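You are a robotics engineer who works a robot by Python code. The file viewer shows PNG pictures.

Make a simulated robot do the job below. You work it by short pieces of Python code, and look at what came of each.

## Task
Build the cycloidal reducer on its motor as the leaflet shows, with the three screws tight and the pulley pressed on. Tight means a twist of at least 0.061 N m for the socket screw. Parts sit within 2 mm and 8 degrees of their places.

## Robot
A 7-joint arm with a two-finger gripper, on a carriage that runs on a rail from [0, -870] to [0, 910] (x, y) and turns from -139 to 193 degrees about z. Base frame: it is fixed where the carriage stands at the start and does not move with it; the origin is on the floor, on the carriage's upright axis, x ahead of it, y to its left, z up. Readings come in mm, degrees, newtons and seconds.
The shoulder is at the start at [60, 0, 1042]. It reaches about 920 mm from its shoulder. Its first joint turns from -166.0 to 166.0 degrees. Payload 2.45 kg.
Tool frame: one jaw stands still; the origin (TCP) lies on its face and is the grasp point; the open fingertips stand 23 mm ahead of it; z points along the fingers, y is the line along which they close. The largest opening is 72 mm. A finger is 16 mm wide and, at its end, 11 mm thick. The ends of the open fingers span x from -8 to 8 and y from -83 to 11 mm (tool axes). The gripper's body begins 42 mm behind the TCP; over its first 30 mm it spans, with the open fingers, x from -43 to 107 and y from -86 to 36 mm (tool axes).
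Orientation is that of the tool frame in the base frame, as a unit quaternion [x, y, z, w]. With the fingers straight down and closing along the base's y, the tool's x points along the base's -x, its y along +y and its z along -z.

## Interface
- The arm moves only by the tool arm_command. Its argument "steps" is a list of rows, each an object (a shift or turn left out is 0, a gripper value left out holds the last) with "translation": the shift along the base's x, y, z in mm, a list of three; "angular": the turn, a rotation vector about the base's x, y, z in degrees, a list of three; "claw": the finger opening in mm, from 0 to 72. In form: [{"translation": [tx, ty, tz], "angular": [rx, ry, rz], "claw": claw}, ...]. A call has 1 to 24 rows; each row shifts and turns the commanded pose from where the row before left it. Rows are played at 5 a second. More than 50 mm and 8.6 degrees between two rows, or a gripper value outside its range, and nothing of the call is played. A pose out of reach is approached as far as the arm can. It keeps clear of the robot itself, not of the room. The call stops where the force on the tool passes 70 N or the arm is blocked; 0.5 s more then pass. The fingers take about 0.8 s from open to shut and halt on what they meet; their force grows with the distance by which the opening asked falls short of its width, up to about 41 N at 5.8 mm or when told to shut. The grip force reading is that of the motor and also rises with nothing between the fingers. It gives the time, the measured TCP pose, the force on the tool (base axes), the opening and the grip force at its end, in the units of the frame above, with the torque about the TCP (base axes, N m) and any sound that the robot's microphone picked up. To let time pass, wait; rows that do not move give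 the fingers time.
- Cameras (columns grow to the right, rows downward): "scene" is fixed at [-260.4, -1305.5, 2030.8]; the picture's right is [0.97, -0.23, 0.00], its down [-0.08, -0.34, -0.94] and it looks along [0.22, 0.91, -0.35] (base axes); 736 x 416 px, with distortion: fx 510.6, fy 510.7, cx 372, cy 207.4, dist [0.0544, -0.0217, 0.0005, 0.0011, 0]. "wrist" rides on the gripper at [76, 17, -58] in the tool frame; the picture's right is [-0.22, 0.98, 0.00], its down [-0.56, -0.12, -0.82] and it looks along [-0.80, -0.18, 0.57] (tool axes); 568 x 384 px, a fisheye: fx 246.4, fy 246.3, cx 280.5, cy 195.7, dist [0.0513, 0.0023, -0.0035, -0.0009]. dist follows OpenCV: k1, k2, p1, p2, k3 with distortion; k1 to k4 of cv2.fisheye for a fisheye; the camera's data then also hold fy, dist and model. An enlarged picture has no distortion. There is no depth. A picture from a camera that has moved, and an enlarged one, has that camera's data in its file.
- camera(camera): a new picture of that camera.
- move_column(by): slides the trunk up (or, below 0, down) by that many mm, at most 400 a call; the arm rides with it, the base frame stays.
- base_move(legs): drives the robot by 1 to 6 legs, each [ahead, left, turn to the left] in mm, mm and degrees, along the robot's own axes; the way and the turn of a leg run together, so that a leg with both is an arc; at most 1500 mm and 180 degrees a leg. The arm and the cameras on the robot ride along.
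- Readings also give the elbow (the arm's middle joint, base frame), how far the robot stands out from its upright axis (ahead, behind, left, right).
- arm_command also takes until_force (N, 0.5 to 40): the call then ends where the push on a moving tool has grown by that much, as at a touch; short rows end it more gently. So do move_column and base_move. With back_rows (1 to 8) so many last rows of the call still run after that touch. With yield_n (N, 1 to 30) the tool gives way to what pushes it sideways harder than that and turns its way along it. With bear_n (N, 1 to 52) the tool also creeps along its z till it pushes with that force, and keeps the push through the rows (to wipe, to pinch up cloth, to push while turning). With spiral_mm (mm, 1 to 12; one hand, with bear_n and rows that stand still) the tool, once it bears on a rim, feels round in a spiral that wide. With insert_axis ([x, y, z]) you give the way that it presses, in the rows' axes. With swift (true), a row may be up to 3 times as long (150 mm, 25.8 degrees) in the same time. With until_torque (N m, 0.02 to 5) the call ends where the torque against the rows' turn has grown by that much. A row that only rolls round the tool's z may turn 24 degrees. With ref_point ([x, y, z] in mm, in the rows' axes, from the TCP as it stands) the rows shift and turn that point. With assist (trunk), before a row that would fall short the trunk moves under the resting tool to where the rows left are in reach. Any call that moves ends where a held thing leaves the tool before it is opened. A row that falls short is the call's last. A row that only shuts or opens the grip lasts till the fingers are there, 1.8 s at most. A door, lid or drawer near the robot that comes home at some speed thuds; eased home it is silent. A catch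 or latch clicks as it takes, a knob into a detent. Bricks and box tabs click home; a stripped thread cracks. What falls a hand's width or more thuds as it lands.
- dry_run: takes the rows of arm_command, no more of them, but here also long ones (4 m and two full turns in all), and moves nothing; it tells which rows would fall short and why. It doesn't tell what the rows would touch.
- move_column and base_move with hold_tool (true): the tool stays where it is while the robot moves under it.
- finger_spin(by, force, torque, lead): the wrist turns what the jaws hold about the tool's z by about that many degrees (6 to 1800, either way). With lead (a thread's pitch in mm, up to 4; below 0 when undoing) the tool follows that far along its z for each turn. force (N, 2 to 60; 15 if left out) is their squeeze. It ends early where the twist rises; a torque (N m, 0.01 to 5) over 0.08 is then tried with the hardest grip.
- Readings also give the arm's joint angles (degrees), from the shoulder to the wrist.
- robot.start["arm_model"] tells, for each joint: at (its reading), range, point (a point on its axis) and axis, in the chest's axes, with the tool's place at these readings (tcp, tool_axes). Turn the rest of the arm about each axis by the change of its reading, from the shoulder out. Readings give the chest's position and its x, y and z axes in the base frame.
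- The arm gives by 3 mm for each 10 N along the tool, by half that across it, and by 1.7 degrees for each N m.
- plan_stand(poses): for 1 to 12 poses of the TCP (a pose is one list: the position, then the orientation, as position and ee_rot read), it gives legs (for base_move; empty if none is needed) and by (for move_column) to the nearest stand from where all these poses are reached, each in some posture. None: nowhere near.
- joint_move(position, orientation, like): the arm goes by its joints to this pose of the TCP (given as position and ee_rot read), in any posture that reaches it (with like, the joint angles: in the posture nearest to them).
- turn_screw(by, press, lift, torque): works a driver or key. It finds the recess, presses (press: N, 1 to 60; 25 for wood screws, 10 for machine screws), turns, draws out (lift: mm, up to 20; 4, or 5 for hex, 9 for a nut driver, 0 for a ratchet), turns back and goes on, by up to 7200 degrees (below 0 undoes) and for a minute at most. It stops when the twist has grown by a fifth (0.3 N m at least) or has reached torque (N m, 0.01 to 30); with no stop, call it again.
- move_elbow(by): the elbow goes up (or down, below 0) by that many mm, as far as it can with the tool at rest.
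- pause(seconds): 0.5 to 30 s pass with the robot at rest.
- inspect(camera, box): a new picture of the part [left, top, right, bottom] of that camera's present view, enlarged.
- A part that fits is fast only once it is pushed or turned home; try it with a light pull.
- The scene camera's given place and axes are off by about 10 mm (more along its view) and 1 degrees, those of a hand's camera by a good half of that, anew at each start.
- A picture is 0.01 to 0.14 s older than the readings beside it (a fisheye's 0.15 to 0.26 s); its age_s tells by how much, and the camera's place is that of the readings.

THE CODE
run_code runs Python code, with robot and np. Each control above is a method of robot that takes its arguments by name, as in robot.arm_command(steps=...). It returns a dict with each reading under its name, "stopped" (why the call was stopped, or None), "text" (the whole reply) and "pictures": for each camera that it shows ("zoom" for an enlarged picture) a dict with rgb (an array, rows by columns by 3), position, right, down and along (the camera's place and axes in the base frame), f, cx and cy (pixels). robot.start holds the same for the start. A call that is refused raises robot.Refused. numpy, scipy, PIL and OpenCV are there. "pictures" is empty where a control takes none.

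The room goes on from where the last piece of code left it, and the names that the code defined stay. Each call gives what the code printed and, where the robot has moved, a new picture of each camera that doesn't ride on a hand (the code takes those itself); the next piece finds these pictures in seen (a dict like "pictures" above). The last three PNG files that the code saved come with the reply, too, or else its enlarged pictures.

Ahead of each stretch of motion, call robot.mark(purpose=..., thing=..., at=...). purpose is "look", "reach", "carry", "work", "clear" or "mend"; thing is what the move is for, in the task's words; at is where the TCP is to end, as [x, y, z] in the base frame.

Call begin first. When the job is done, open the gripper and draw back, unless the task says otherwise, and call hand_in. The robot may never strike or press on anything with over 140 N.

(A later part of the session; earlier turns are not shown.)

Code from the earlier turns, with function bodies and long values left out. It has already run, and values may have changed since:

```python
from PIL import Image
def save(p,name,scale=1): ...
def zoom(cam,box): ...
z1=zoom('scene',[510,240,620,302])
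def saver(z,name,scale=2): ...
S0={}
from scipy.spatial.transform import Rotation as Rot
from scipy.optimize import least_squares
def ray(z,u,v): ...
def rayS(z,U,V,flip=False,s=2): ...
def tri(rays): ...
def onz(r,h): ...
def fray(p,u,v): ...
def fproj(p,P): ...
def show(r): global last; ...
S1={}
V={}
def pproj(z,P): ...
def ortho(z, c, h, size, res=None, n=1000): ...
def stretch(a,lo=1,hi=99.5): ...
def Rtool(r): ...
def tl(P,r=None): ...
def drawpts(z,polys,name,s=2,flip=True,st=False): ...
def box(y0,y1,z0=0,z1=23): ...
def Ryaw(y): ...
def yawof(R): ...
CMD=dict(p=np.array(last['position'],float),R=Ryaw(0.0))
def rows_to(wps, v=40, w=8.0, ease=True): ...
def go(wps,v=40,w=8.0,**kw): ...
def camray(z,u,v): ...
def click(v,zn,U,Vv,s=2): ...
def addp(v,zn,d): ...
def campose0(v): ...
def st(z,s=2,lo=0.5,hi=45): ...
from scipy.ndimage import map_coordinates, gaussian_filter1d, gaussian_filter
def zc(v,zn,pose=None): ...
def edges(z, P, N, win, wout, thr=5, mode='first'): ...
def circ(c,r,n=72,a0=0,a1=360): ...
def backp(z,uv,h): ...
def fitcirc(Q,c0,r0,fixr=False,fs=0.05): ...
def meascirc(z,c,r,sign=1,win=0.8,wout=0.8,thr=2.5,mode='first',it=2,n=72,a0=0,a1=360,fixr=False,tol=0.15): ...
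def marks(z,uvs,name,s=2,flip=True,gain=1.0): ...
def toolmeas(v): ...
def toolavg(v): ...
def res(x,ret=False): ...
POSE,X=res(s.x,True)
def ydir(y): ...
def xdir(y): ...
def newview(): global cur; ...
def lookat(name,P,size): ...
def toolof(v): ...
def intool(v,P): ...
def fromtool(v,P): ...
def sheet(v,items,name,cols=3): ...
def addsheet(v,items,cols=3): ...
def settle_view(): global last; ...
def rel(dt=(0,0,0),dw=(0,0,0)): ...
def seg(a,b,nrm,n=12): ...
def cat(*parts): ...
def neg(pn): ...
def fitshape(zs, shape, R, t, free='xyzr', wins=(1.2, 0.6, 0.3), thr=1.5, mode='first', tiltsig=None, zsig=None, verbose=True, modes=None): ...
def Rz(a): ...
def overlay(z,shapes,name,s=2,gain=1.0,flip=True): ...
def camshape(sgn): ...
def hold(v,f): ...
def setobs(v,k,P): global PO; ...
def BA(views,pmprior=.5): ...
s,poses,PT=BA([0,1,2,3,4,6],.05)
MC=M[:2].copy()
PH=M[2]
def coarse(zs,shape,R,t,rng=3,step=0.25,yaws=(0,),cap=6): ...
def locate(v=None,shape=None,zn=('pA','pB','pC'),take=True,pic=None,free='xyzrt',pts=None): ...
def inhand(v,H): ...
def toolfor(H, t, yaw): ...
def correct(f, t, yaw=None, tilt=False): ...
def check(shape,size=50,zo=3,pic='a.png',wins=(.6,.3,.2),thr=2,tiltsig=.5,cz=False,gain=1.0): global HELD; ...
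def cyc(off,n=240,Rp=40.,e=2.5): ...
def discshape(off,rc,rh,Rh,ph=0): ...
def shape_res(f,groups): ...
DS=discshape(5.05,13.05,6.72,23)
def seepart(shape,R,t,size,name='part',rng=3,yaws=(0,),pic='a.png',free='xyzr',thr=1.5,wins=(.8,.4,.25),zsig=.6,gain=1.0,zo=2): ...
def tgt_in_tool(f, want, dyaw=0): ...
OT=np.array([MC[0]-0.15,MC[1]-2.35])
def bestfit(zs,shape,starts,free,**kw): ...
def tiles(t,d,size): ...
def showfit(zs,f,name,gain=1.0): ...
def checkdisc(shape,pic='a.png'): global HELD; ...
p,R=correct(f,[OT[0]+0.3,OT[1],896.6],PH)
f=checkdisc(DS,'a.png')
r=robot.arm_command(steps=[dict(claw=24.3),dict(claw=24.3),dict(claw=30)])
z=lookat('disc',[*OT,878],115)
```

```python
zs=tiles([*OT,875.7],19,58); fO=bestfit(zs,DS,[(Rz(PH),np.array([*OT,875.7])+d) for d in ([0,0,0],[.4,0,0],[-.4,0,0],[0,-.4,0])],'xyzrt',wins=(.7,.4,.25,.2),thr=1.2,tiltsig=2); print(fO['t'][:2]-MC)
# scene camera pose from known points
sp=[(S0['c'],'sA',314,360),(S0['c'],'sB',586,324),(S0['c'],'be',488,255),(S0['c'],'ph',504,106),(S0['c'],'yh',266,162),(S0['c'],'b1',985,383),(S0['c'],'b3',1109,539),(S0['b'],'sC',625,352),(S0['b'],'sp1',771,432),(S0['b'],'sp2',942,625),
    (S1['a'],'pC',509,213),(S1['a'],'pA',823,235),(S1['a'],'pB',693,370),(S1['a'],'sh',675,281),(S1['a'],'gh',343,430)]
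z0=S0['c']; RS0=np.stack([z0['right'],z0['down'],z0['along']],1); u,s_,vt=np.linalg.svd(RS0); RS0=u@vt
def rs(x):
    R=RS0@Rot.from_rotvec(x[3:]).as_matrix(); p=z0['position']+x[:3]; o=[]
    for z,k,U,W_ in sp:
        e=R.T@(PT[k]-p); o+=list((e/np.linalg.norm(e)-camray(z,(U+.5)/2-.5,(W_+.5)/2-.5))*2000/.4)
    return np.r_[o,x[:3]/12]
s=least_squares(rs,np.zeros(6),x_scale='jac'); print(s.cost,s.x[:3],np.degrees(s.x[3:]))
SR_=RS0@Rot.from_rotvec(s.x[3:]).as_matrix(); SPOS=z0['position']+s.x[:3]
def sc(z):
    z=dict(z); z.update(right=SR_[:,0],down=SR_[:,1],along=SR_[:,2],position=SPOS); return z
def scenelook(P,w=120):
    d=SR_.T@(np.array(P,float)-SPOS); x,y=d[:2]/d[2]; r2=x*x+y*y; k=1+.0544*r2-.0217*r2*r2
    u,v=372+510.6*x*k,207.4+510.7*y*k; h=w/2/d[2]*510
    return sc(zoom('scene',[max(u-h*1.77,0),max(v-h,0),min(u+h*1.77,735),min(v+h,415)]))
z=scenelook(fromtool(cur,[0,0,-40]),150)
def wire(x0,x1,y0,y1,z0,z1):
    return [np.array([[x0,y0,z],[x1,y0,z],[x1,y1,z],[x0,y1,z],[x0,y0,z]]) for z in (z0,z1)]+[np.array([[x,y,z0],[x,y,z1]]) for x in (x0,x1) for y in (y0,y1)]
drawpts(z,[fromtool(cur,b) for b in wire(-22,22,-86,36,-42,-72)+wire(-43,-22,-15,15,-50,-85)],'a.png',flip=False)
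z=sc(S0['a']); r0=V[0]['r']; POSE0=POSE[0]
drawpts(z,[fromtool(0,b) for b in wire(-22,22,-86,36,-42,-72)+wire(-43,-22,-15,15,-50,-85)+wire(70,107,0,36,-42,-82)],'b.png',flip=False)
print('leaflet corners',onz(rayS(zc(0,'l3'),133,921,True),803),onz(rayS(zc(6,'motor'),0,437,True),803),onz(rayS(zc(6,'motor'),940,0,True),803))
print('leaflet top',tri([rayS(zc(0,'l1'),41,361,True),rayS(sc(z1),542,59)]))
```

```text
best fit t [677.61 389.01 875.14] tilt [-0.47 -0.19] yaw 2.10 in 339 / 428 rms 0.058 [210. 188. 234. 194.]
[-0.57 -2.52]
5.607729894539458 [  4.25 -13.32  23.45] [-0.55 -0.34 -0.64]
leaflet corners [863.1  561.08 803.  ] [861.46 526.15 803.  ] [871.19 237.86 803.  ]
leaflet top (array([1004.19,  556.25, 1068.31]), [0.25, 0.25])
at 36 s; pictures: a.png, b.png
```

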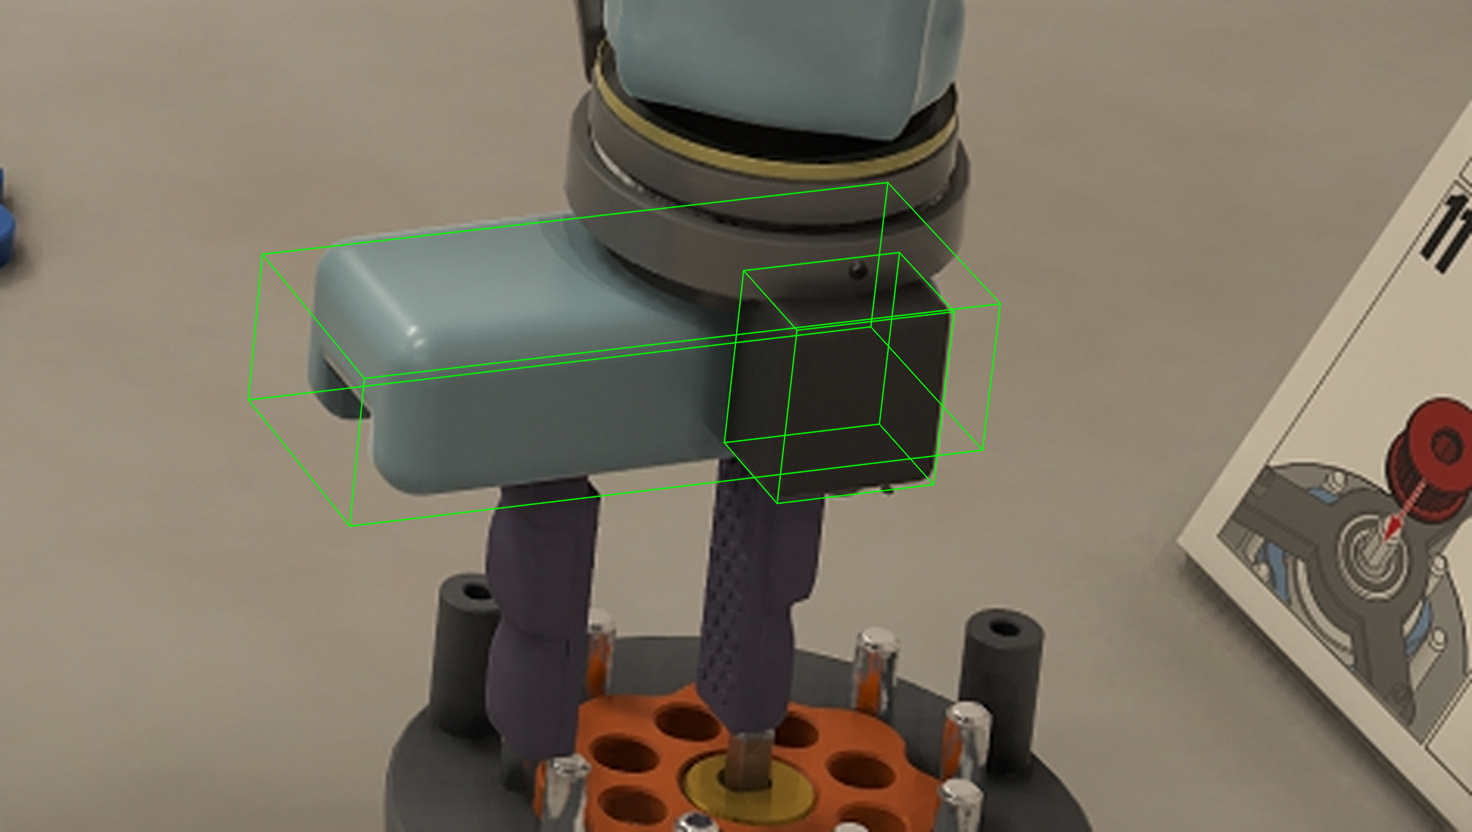

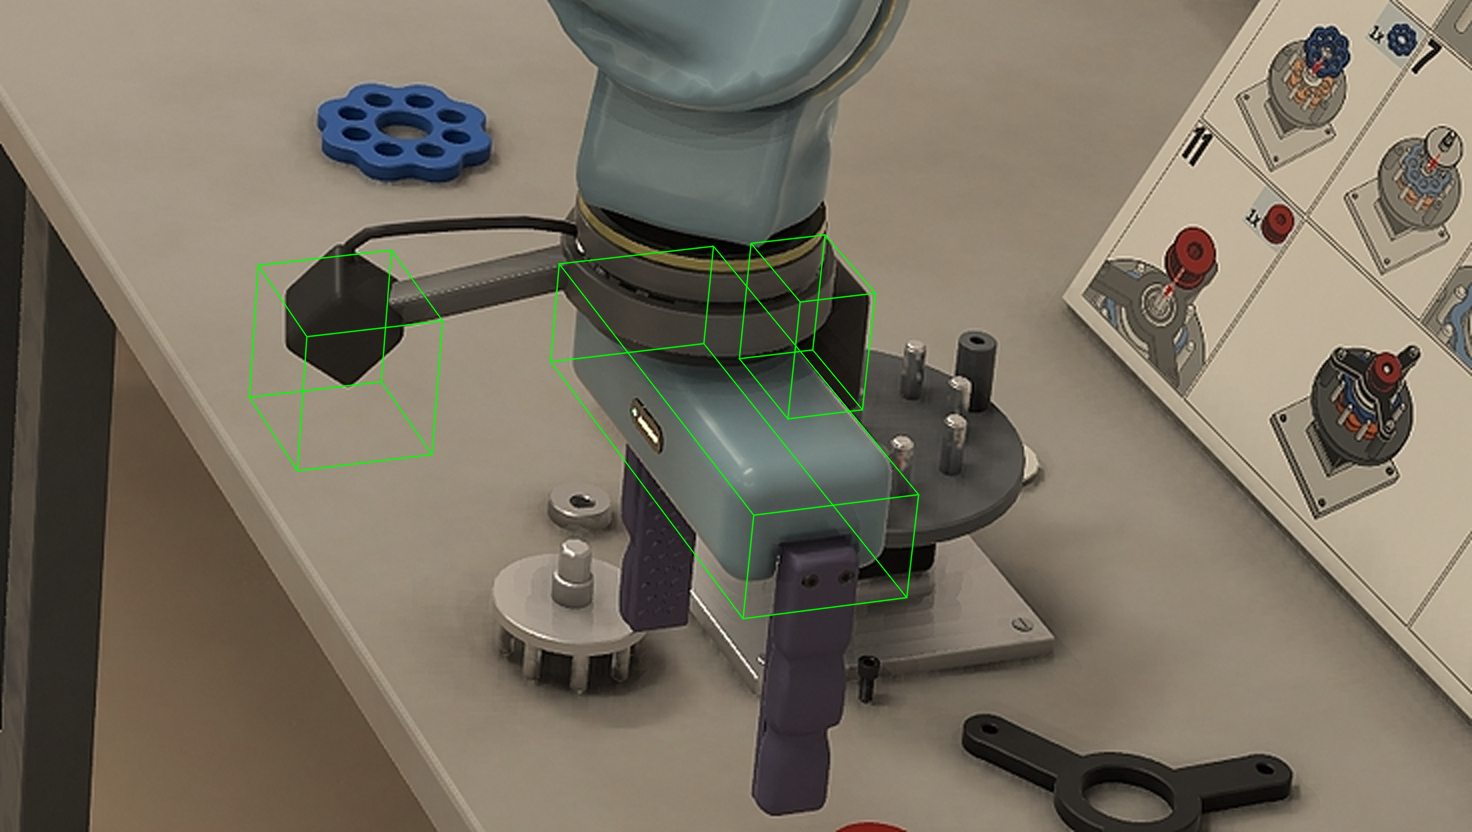

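```python
ims=[]
for v in (6,10,11):
    z=zc(v,'washer'); ims.append(ortho(z,[776.7,455],804.5,50,n=600))
Image.fromarray(np.hstack(ims)).save('a.png')
wps=[(rel(dw=(0,0,22)),None,42,22),([730,450,945],-45),([776.7,474,925],0),([776.7,474,850],0),([776.7,474,824],0)]
rows,_,_=rows_to(wps); print(robot.dry_run(steps=rows)['text'])
```

```text
every row is in reach
at 36 s; pictures: scene, a.png
```

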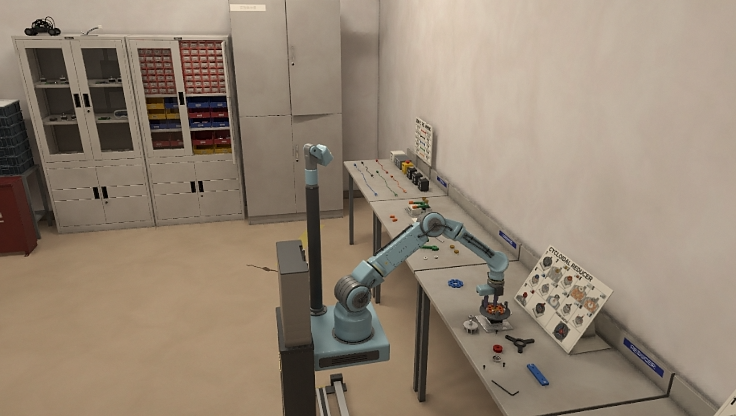

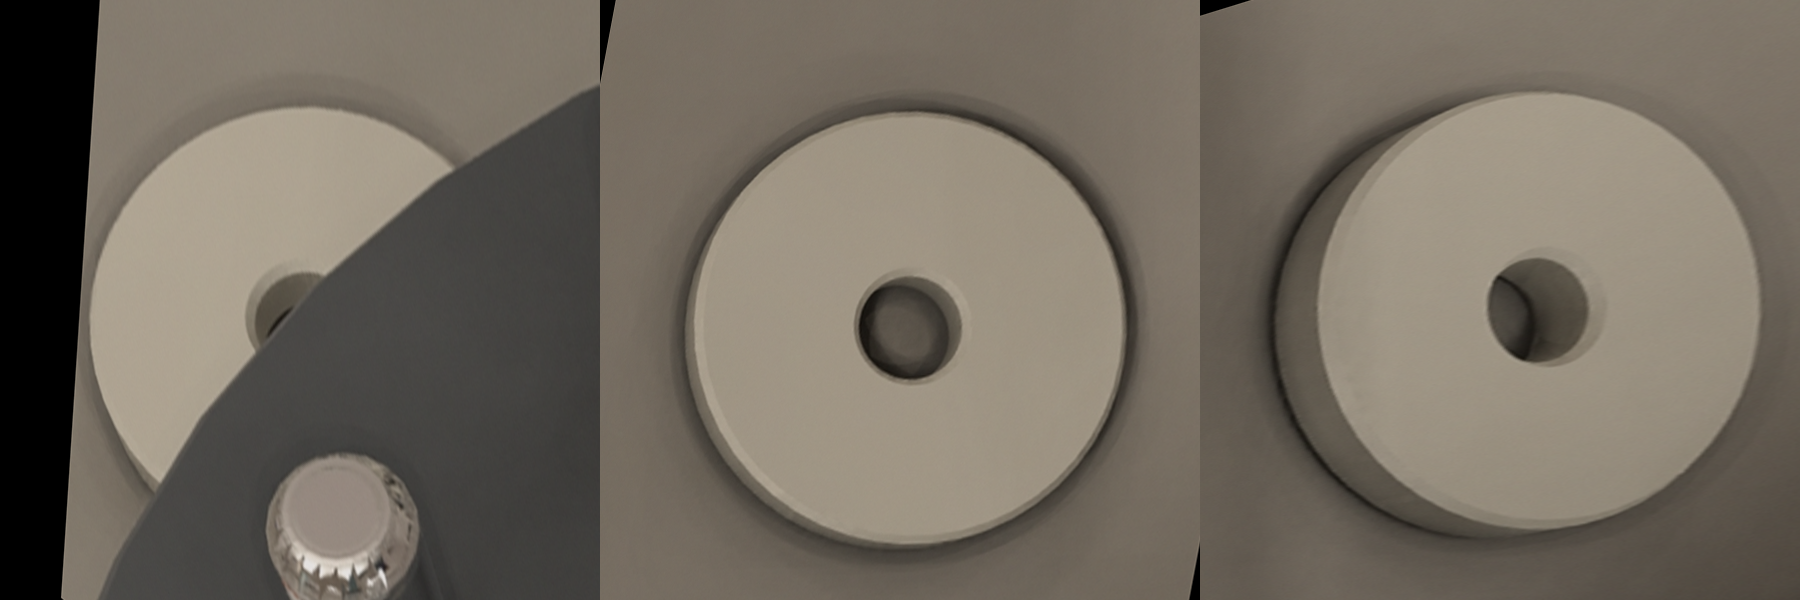

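```python
z=zc(10,'washer'); m=meascirc(z,[774.3,454,805.5],17.4,win=1,wout=1,thr=1.5); m2=meascirc(z,m['c'],5,-1,win=.7,wout=.7,thr=1.2); print(m['c'],m['r'],m['frac'],m2['c'],m2['r'],m2['frac'])
WS=cat(circ([0,0,0],m['r'],120),neg(circ([0,0,0],m2['r'],50)))
fw=fitshape([zc(10,'washer'),zc(6,'washer')],WS,np.eye(3),m['c'],'xyz',wins=(.8,.4,.25),thr=1.2)
robot.mark(purpose='clear',thing='orange cycloidal disc',at=[668,389,937])
p=fw['t']+[0,19.5,0]; p[2]=fw['t'][2]+23+6
r=go([(rel(dw=(0,0,22)),None,42,22)])
robot.mark(purpose='reach',thing='white spacer washer',at=[float(p[0]),float(p[1]),825])
r=go([([730,445,946],-45),(p+[0,0,95],-2),(p+[0,0,25],0),(p,0,None,13)])
settle_view(); f=seepart(WS,np.eye(3),fw['t'],60,free='xyz',thr=1.2); saver(V[cur]['raw'],'b.png')
```

```text
[774.28 454.27 805.5 ] 17.376684097120112 0.6666666666666666 [774.27 454.29 805.5 ] 4.900753777253231 0.7777777777777778
fit t [774.24 454.33 805.67] tilt [0. 0.] yaw 0.00 in 219 / 340 rms 0.039
t 36.8 pos [666.8, 388.1, 937.1] rot [0.705, 0.709, 0.001, -0.001] F [-0.3, -0.3, 0.6] T [-0.02, -0.01, -0.01] w 41.5 g 0.4 
  J [-17.7, 50.7, -27.5, 79.8, 8.1, 65.3, 56.3] stopped None
   ["joints allow a turn about the tool's z of: [190.0, -270.0]"]
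  cmd [666.6  388.39 937.15] read-cmd [ 0.2  -0.29 -0.05]
t 40.5 pos [775.9, 473.2, 835.1] rot [-0.002, 1.0, 0.001, 0.001] F [0.4, 0.0, 0.9] T [0.0, 0.03, 0.01] w 41.5 g 0.1 
  J [-10.2, 78.6, -6.6, 30.6, -17.3, 84.1, -17.6] stopped None
   ["joints allow a turn about the tool's z of: [200.0, -160.0]"]
  cmd [774.24 473.83 834.67] read-cmd [ 1.66 -0.63  0.43]
view 20 read [776.  473.1 835.2] cam [777.65 472.73 834.75] cmd [774.24 473.83 834.67] rot-cmd [ 0.   -0.11  0.23] [ 0.08 -0.14  0.03]
fit t [774.71 452.43 805.96] tilt [0. 0.] yaw 0.00 in 148 / 170 rms 0.037
  in tool [  2.23 -20.5   29.  ] yaw rel -0.13
at 41 s; pictures: scene, a.png, b.png
```

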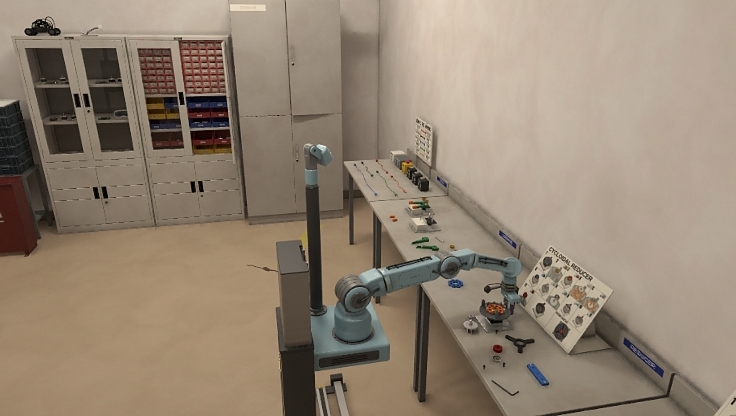

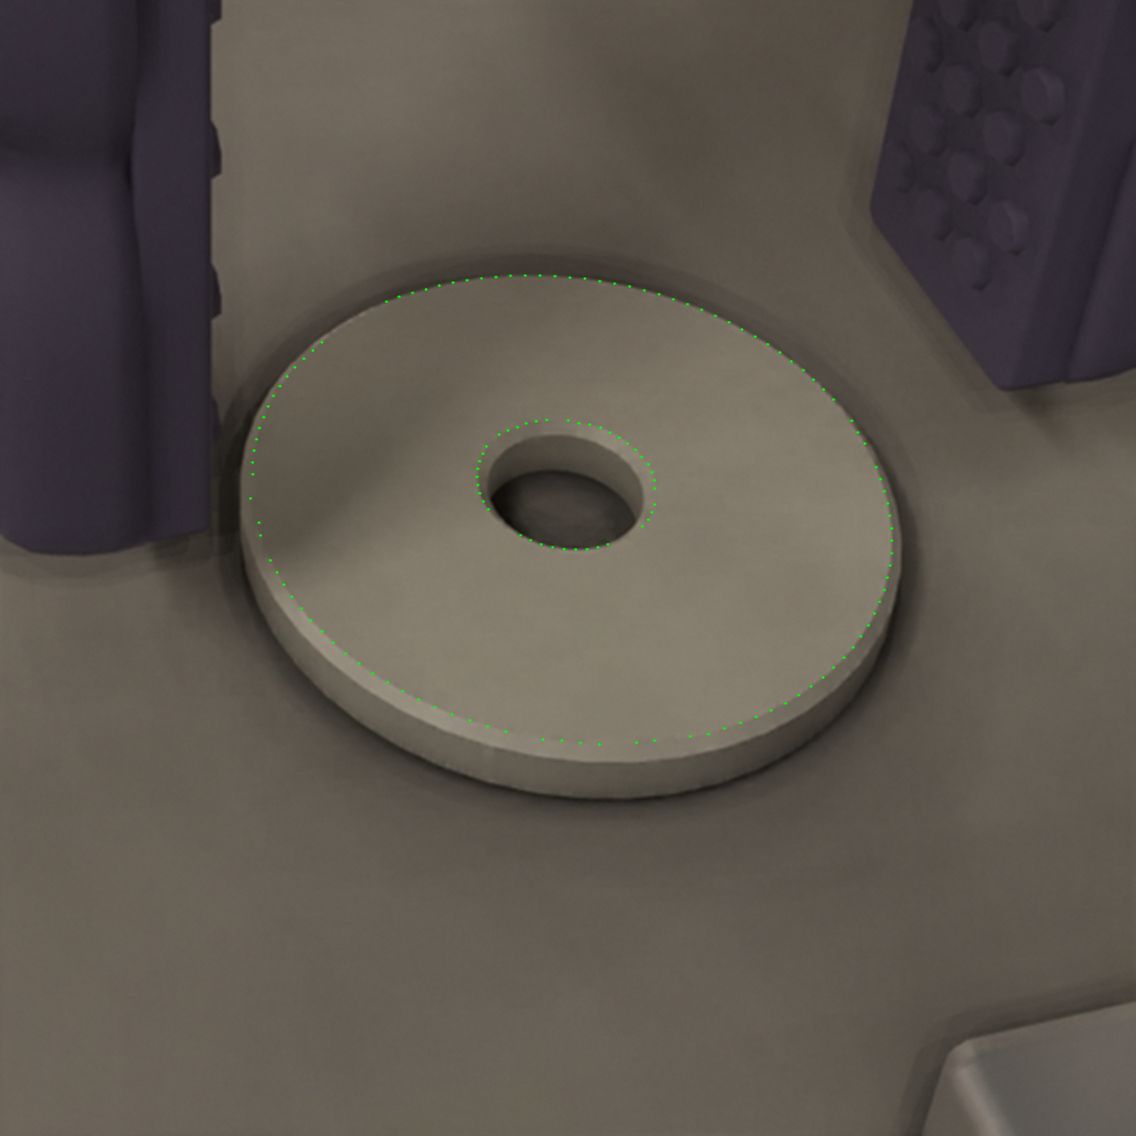

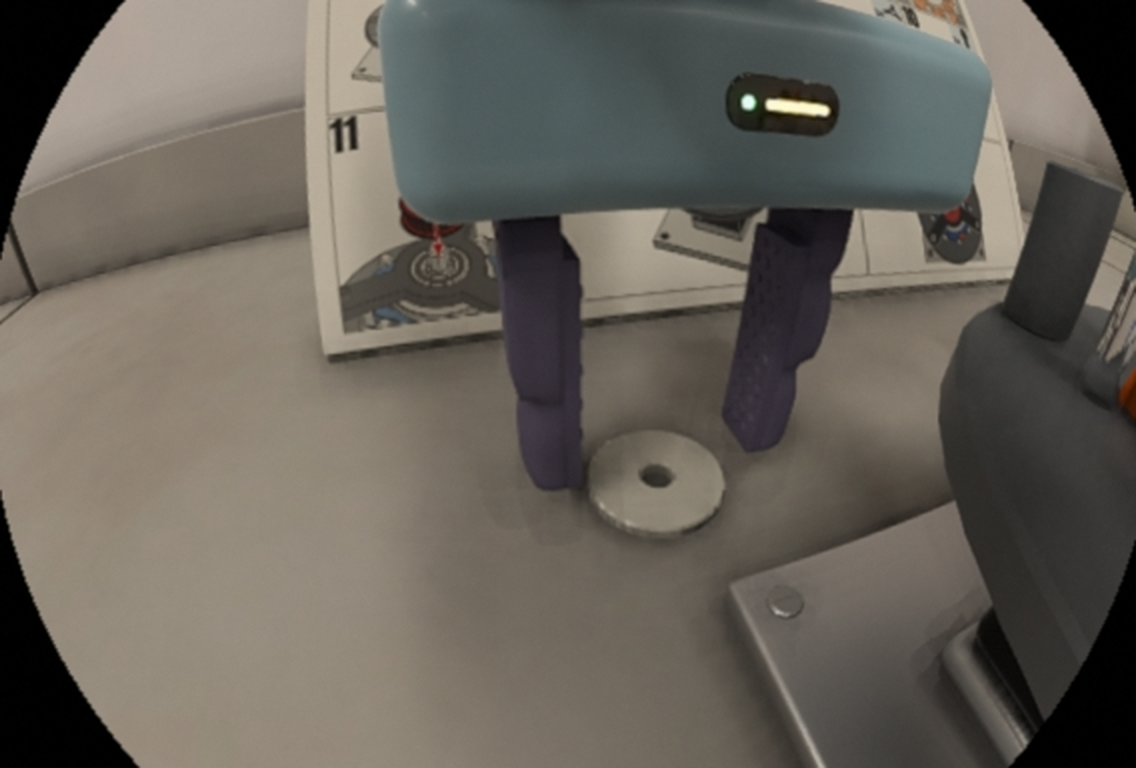

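```python
p,R=tgt_in_tool(f,[0,-19.0,19.3])
r=go([(p+[0,0,5],R,None,6),(p,R,None,2.5)],until_force=3)
settle_view(); f=seepart(WS,np.eye(3),fromtool(cur,[0,-19,19.4]),60,free='xyz',thr=1.2,rng=1.5)
print([l for l in last['text'].split('\n') if 'mean' in l])
```

```text
t 42.1 pos [772.8, 471.6, 825.5] rot [-0.002, 1.0, 0.0, 0.001] F [0.1, 0.4, 0.0] T [0.03, -0.01, 0.01] w 41.5 g 0.1 
  J [-10.2, 78.3, -6.3, 33.0, -16.6, 81.4, -16.8] stopped None
   ["joints allow a turn about the tool's z of: [200.0, -160.0]"]
  cmd [772.04 472.34 824.96] read-cmd [ 0.76 -0.74  0.54]
view 21 read [772.9 471.5 825.6] cam [774.1  471.55 824.58] cmd [772.04 472.34 824.96] rot-cmd [ 0.   -0.11  0.23] [0.03 0.01 0.02]
fit t [775.88 451.68 804.21] tilt [0. 0.] yaw 0.00 in 90 / 170 rms 0.064
  in tool [ -2.32 -19.85  20.88] yaw rel -0.12
['mean force: [-0.16, -0.17, 0.14]']
at 43 s; pictures: scene, a.png
```

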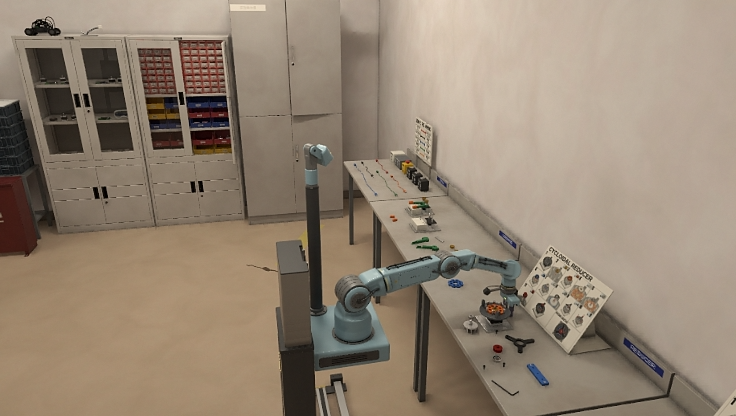

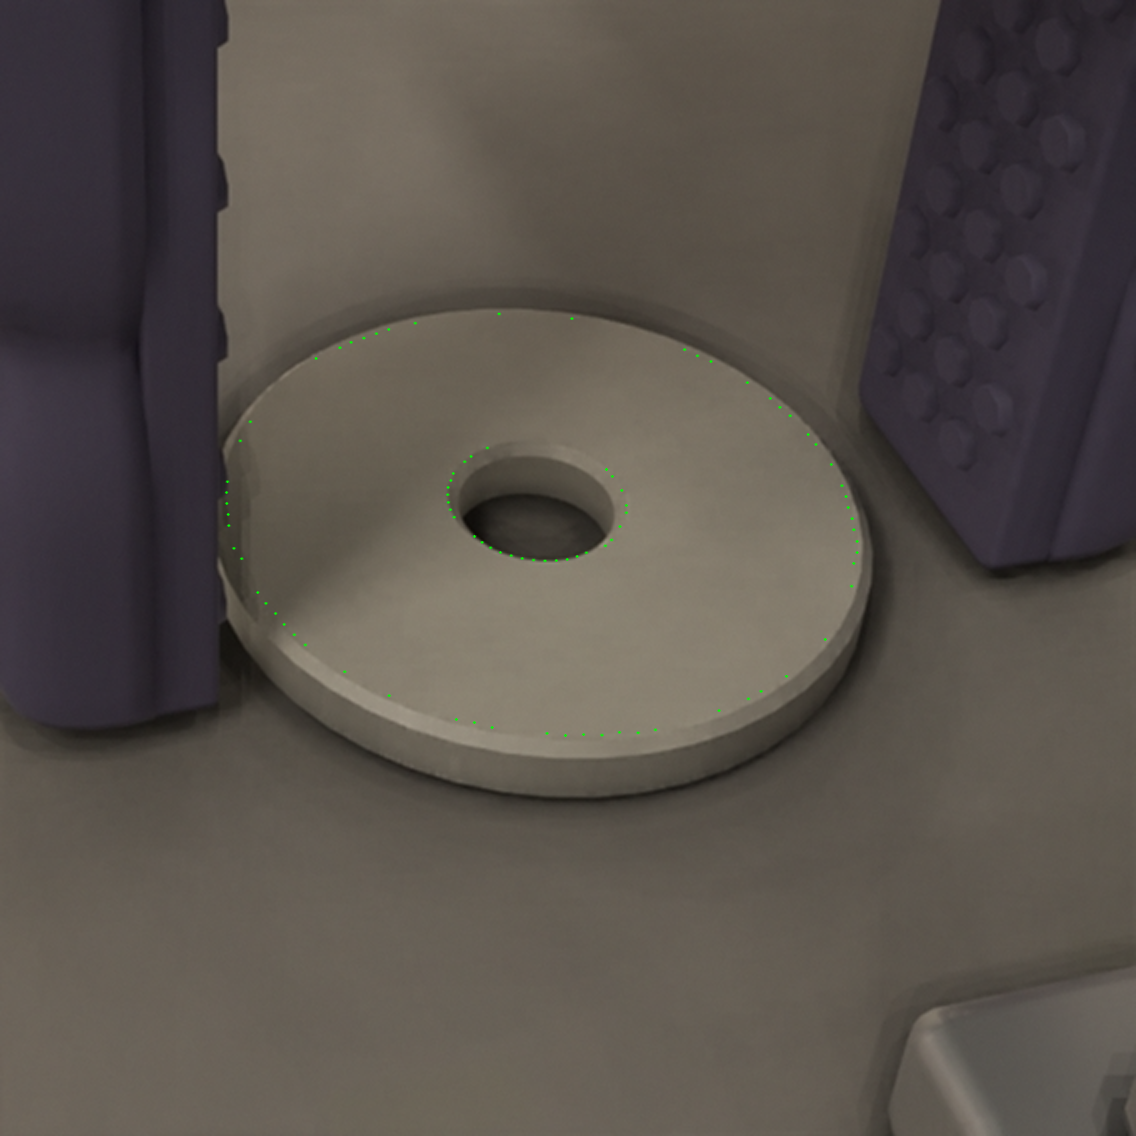

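```python
from scipy.ndimage import spline_filter
def edges(z,P,N,win,wout,thr=5,mode='first'):
    n=len(P); uv0=pproj(z,P); ppm=np.linalg.norm(pproj(z,P+N*0.1)-uv0,axis=1)*10
    H,W_=z['rgb'].shape[:2]
    ts=np.arange(-win,wout,0.02); T=np.cross([0,0,1.],N)
    Q=P[:,None,:]+N[:,None,:]*ts[None,:,None]
    uv=pproj(z,Q.reshape(-1,3)).reshape(n,len(ts),2)
    tv=pproj(z,P+T*.1)-uv0; tv/=np.linalg.norm(tv,axis=1,keepdims=True)+1e-9
    key=id(z['rgb'])
    if key not in SMC:
        if len(SMC)>24: SMC.clear()
        sm=gaussian_filter(z['rgb'].astype(float),(0.8,0.8,0)); SMC[key]=(z['rgb'],[spline_filter(sm[...,c],3) for c in range(3)])
    prof=0
    for k in (-3,-1.5,0,1.5,3):
        u=uv+k*tv[:,None,:]; prof=prof+np.stack([map_coordinates(SMC[key][1][c],[u[...,1],u[...,0]],order=3,mode='nearest',prefilter=False) for c in range(3)],-1)/5
    out=[];offs=[];idx=[]
    for i in range(n):
        if uv[i].min()<4 or uv[i,:,0].max()>W_-5 or uv[i,:,1].max()>H-5: continue
        g=np.linalg.norm(np.gradient(prof[i],axis=0),axis=1)/(0.02*ppm[i])
        pk=np.where((g[1:-1]>g[:-2])&(g[1:-1]>=g[2:])&(g[1:-1]>max(thr,0.12*g.max())))[0]+1
        if not len(pk): continue
        j=pk[0] if mode=='first' else (pk[np.argmax(g[pk])] if mode=='max' else pk[np.argmin(np.abs(ts[pk]))])
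        out.append(uv[i,j]);offs.append(ts[j]);idx.append(i)
    return np.array(out).reshape(-1,2),np.array(offs),np.array(idx,int)
SMC={}
def seepart(shape,R,t,size,name='part',rng=3,yaws=(0,),pic='a.png',free='xyzr',thr=1.3,wins=(.8,.4,.25),zsig=1.5,gain=1.0,zo=2,take=True,tiltsig=.15):
    t=np.array(t,float)
    z=lookat(name,t-[0,0,zo],size) if take else zc(cur,name)
    R1,t1=coarse(z,shape,R,t,rng,.25,yaws); ray_=(t1-z['position'])/np.linalg.norm(t1-z['position']); h=ray_*[1,1,0]; h/=np.linalg.norm(h)
    starts=[(R,t),(R1,t1),(R1,t1+h*.5),(R1,t1-h*.5),(R1,t1+ray_*1.2+h*.3),(R1,t1-ray_*1.2+h*.3)]
    f=bestfit(z,shape,starts,free,wins=wins,thr=thr,zsig=zsig,tiltsig=tiltsig)
    if pic: marks(z,f['uv'],pic,gain=gain)
    Rt,pt=toolof(cur); print('  in tool',intool(cur,f['t']),'yaw rel %.2f'%(f['yaw']-yawof(Rt))); return f
f=seepart(WS,np.eye(3),fromtool(cur,[0,-19,19.4]),60,free='xyz',rng=1.5,take=False)
if intool(cur,f['t'])[2]<20.0:
    r=go([(CMD['p'],None,31.5)])
    settle_view(); f=seepart(WS,np.eye(3),f['t']+[0,1.8,0],60,free='xyzt',rng=1.5,pic='b.png'); HELD=hold(cur,f)
```

```text
best fit t [774.22 452.37 805.87] tilt [0. 0.] yaw 0.00 in 142 / 156 rms 0.027 [129. 130. 129. 129. 130. 130.]
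  in tool [ -0.66 -19.16  19.21] yaw rel -0.12
t 43.1 pos [772.9, 471.4, 825.6] rot [-0.002, 1.0, 0.0, 0.001] F [0.4, 0.5, 0.1] T [0.01, 0.0, 0.01] w 34.6 g 22.0 
  J [-10.2, 78.3, -6.3, 33.0, -16.6, 81.4, -16.8] stopped None
   ['mean force: [0.03, -0.01, -0.02]', "joints allow a turn about the tool's z of: [200.0, -160.0]"]
  cmd [772.04 472.34 824.96] read-cmd [ 0.86 -0.94  0.64]
view 22 read [772.9 471.5 825.6] cam [774.1  471.55 824.68] cmd [772.04 472.34 824.96] rot-cmd [ 0.   -0.11  0.23] [0.03 0.01 0.02]
best fit t [774.25 454.43 805.99] tilt [0.2 0.1] yaw 0.00 in 138 / 146 rms 0.032 [122. 123. 123. 123. 123. 123.]
  in tool [ -0.7  -17.11  19.15] yaw rel -0.12
in hand [ -0.7  -17.11  19.15] yaw rel -0.12444487045106939
at 44 s; pictures: scene, a.png, b.png
```

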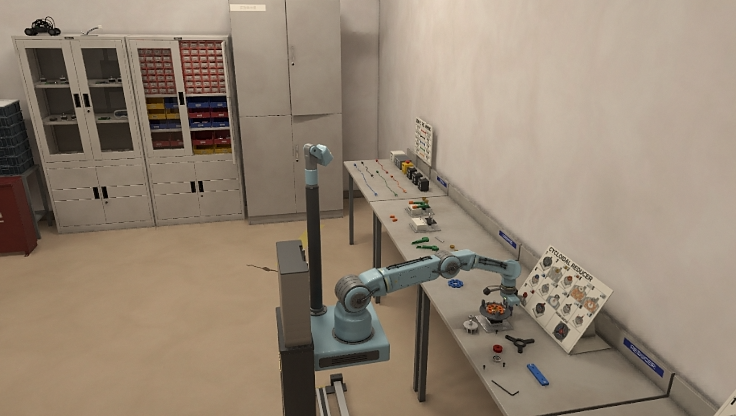

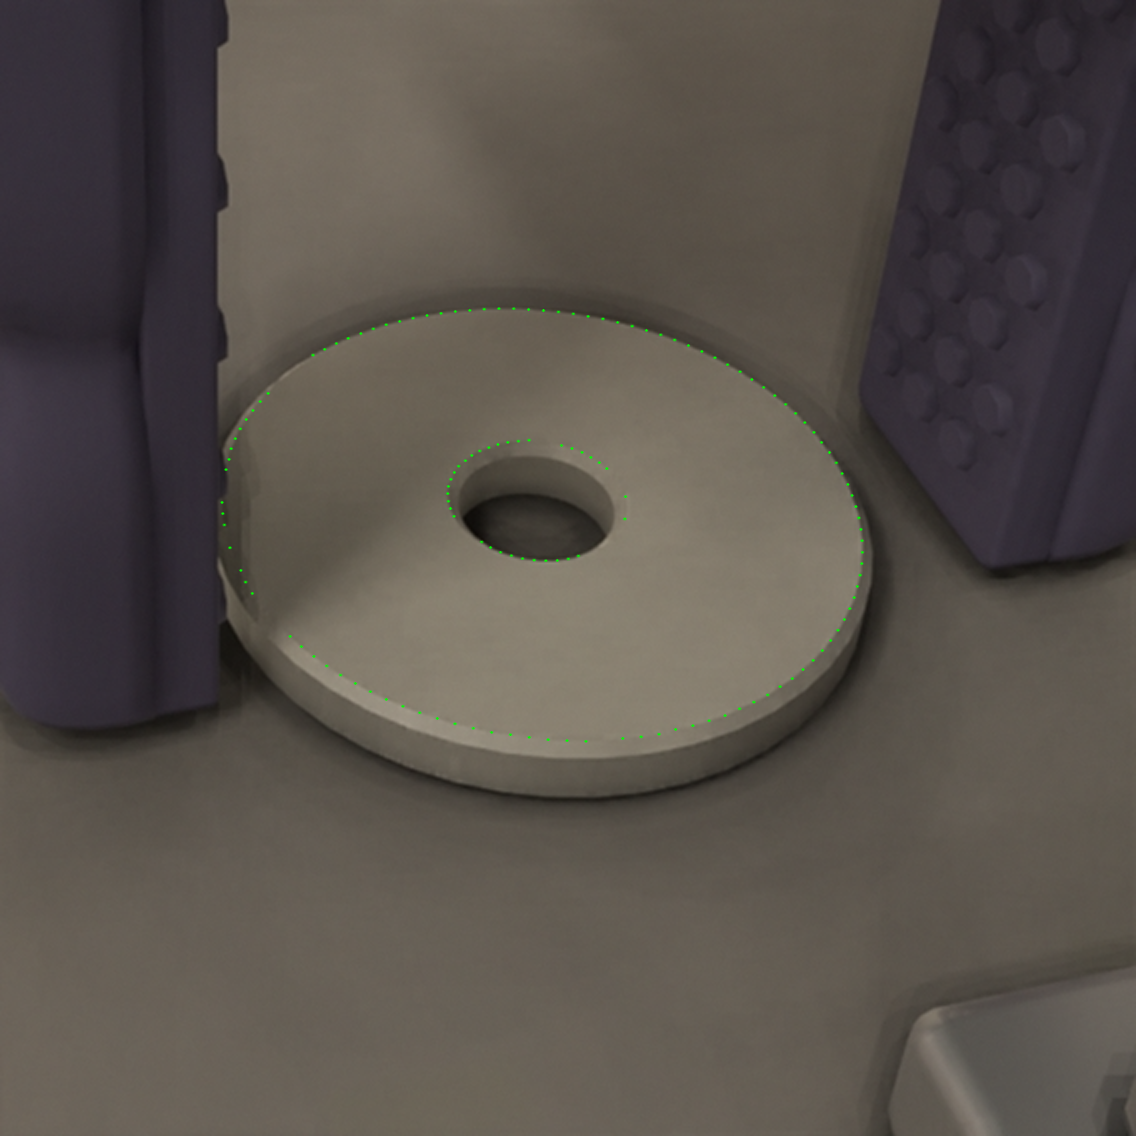

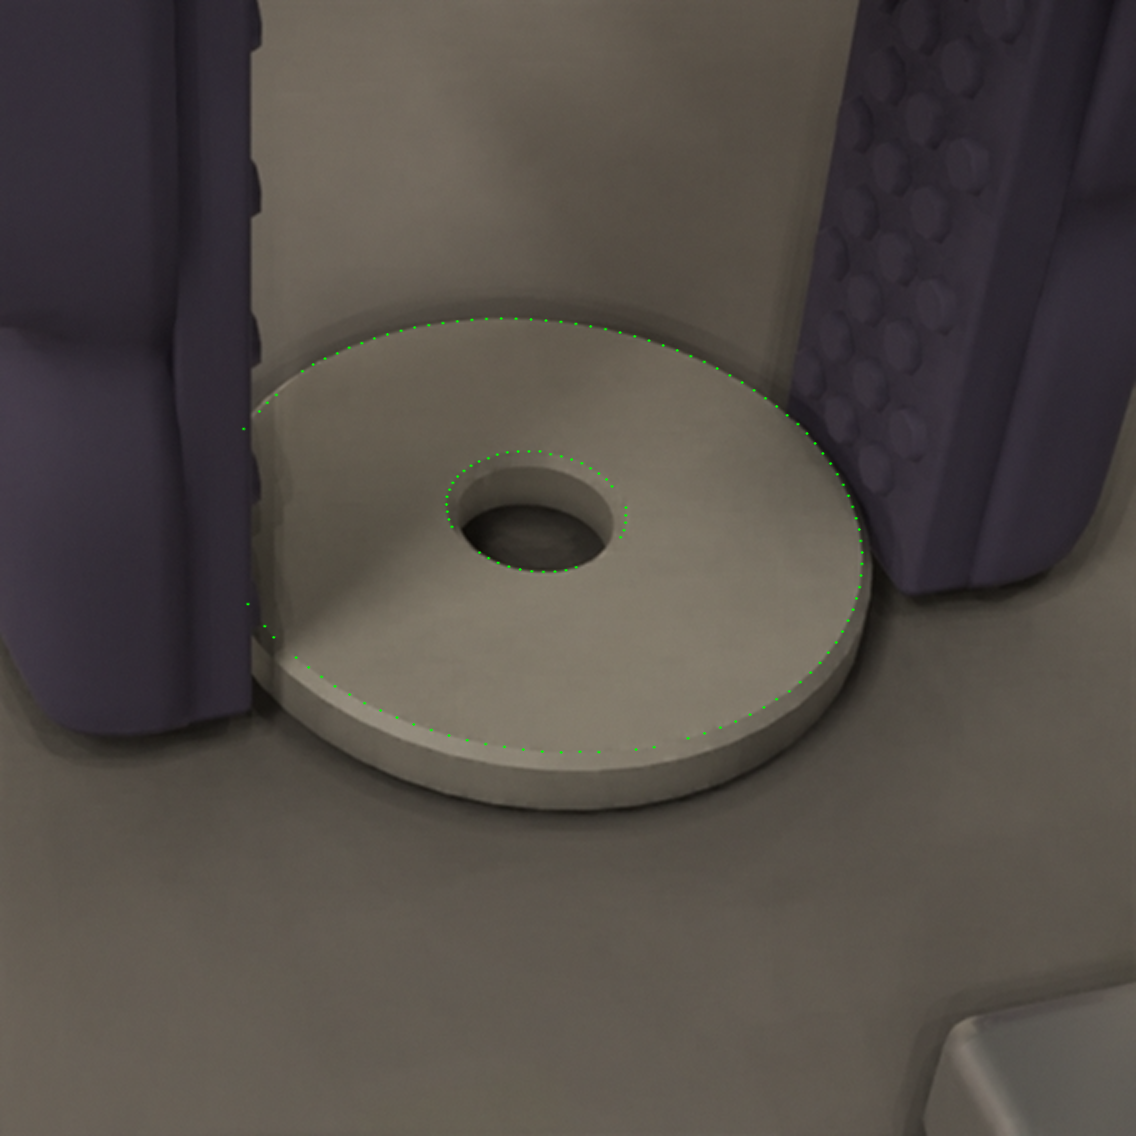

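```python
def check(shape,size=50,zo=3,pic='a.png',wins=(.6,.3,.2),thr=1.4,tiltsig=1.0,free='xyzrt',gain=1.0):
    global HELD
    R,t=inhand(cur,HELD); z=lookat('held',t-[0,0,zo],size)
    f=bestfit(z,shape,[(R,t)],free,wins=wins,tiltsig=tiltsig,thr=thr,zsig=.5)
    if pic: marks(z,f['uv'],pic,gain=gain)
    HELD=hold(cur,f); return f
def mf(): return [l for l in last['text'].split('\n') if 'mean' in l]
p=np.array([*MC,899.5])-Ryaw(0)@HELD[1]; print(p)
robot.mark(purpose='carry',thing='white spacer washer',at=[677,409,899])
off=np.array([-0.8,0,0])
r=go([(rel(dw=(0,0,12)),None,None,12),([771,470,920],None,None,35),([750,456,942],0),(p+off+[10,6,22],0),(p+off,0,None,12)])
settle_view(); locate(pic='b.png'); f=check(WS,70,free='xyzt'); print('off',f['t'][:2]-MC)
```

```text
[677.48 408.65 918.65]
t 46.1 pos [676.8, 408.0, 918.2] rot [-0.002, 1.0, 0.0, 0.001] F [0.0, -0.7, -0.7] T [0.02, -0.01, 0.02] w 34.6 g 22.2 
  J [-8.0, 50.9, -7.1, 77.0, -9.4, 61.3, -17.2] stopped None
   ["joints allow a turn about the tool's z of: [280.0, -180.0]"]
  cmd [676.68 408.65 918.65] read-cmd [ 0.12 -0.65 -0.45]
view 23 read [676.9 408.  918.3] cam [678.42 408.68 920.4 ] cmd [676.68 408.65 918.65] rot-cmd [ 0.   -0.11  0.23] [ 0.11 -0.18  0.14]
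motor seen at [ 0.15 -0.55 -0.34] [ 0.01 -0.21 -0.  ] in [12, 89, 89] rms 0.056
  tool at [677.6  408.9  919.69] cmd-true [-0.92 -0.25 -1.04] yaw 0.19 tilt [ 0.04  0.06 -0.  ]
best fit t [678.29 391.84 900.56] tilt [0.3  0.29] yaw 0.06 in 130 / 137 rms 0.033 [115.]
in hand [ -0.65 -17.07  19.11] yaw rel -0.12406984630075243
off [0.11 0.3 ]
at 47 s; pictures: scene, b.png, a.png
```

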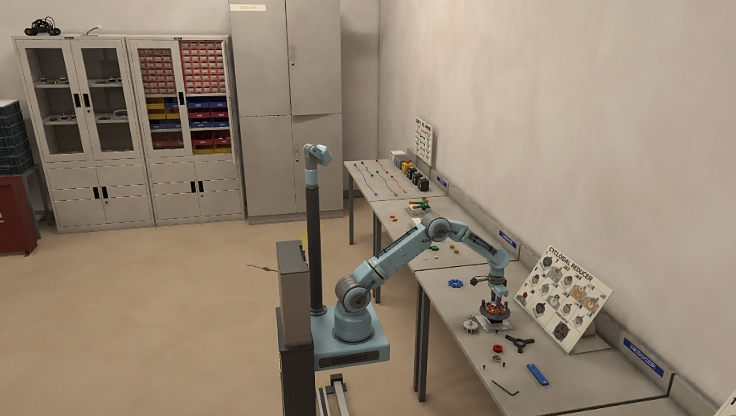

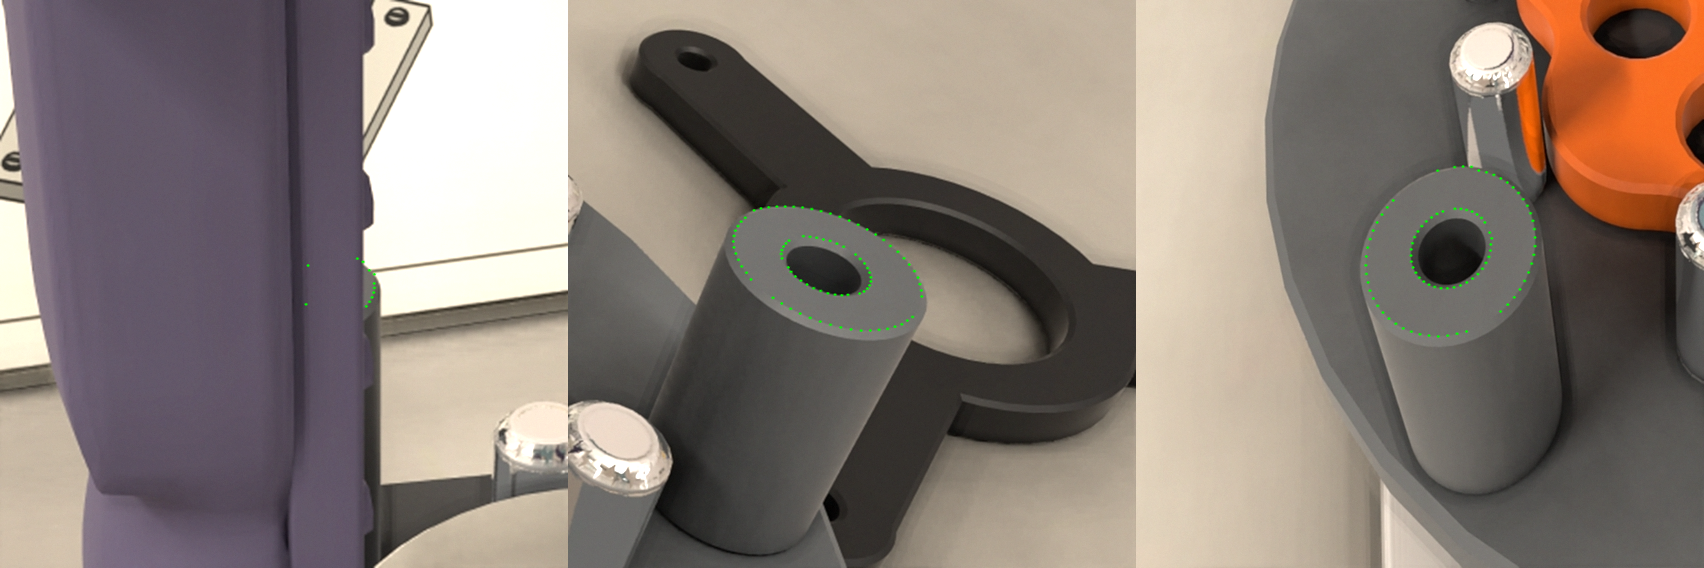

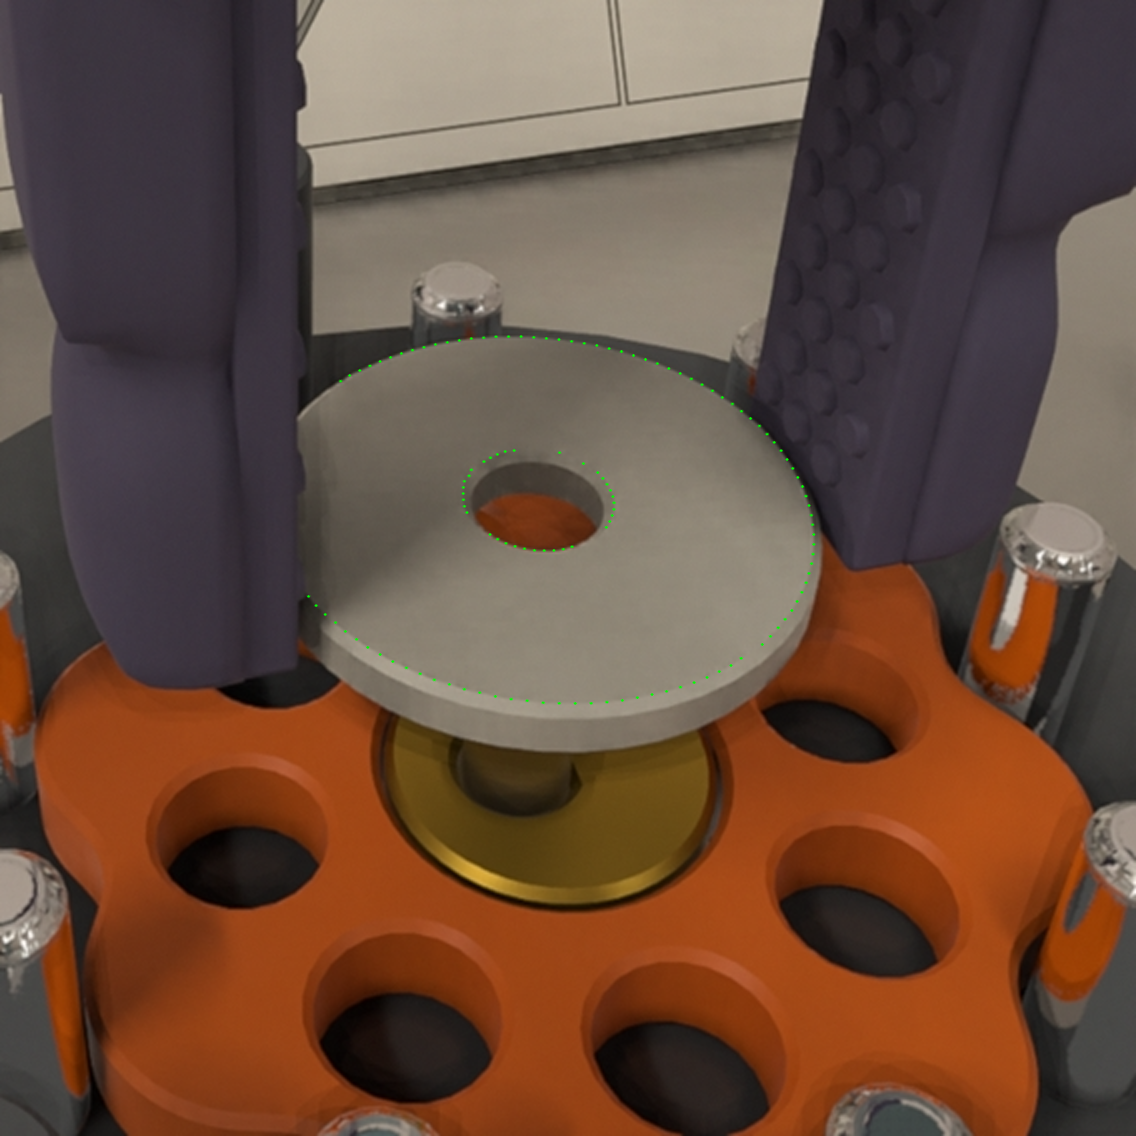

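```python
zs=tiles([*OT,875.7],19,58); fO=bestfit(zs,DS,[(Rz(PH+a),np.array([*OT,875.7])+d) for a in (0,1.5) for d in ([0,0,0],[.4,0,0],[-.4,0,0])],'xyzrt',wins=(.7,.4,.25,.2),thr=1.2,tiltsig=.3); print(fO['t'][:2]-MC)
p,R=correct(f,[MC[0],MC[1]+0.1,879.6])
r=go([(p+[0,0,13],R,None,4),(p,R,None,3)],until_force=4)
settle_view(); locate(); f=check(WS,70,free='xyzt'); print('off',f['t'][:2]-MC,mf())
```

```text
best fit t [677.86 389.14 875.07] tilt [-0.02  0.12] yaw 2.76 in 487 / 538 rms 0.054 [353. 170. 354. 352. 183. 352.]
[-0.32 -2.39]
t 48.3 pos [677.6, 407.7, 897.2] rot [-0.001, 1.0, 0.0, 0.001] F [-0.1, -0.1, -0.2] T [-0.02, 0.02, 0.0] w 34.6 g 22.5 
  J [-7.9, 52.6, -6.8, 77.5, -8.5, 58.7, -16.5] stopped None
   ["joints allow a turn about the tool's z of: [280.0, -180.0]"]
  cmd [676.58 408.44 897.68] read-cmd [ 1.02 -0.74 -0.48]
view 24 read [677.6 407.7 897.2] cam [677.56 407.65 898.16] cmd [676.58 408.44 897.68] rot-cmd [ 0.   -0.11  0.23] [ 0.01 -0.05  0.03]
motor seen at [-0.84 -0.4  -0.35] [0.42 0.04 0.39] in [6, 92, 30] rms 0.061
  tool at [678.53 408.1  897.91] cmd-true [-1.95  0.34 -0.22] yaw -0.26 tilt [-0.42 -0.12 -0.  ]
best fit t [679.22 390.81 878.81] tilt [-0.25 -0.  ] yaw -0.38 in 125 / 135 rms 0.031 [112.]
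in hand [ -0.73 -17.14  19.23] yaw rel -0.12605381303679436
off [ 1.04 -0.73] ['mean force: [-0.09, 0.17, 0.18]']
at 49 s; pictures: scene, a.png
```

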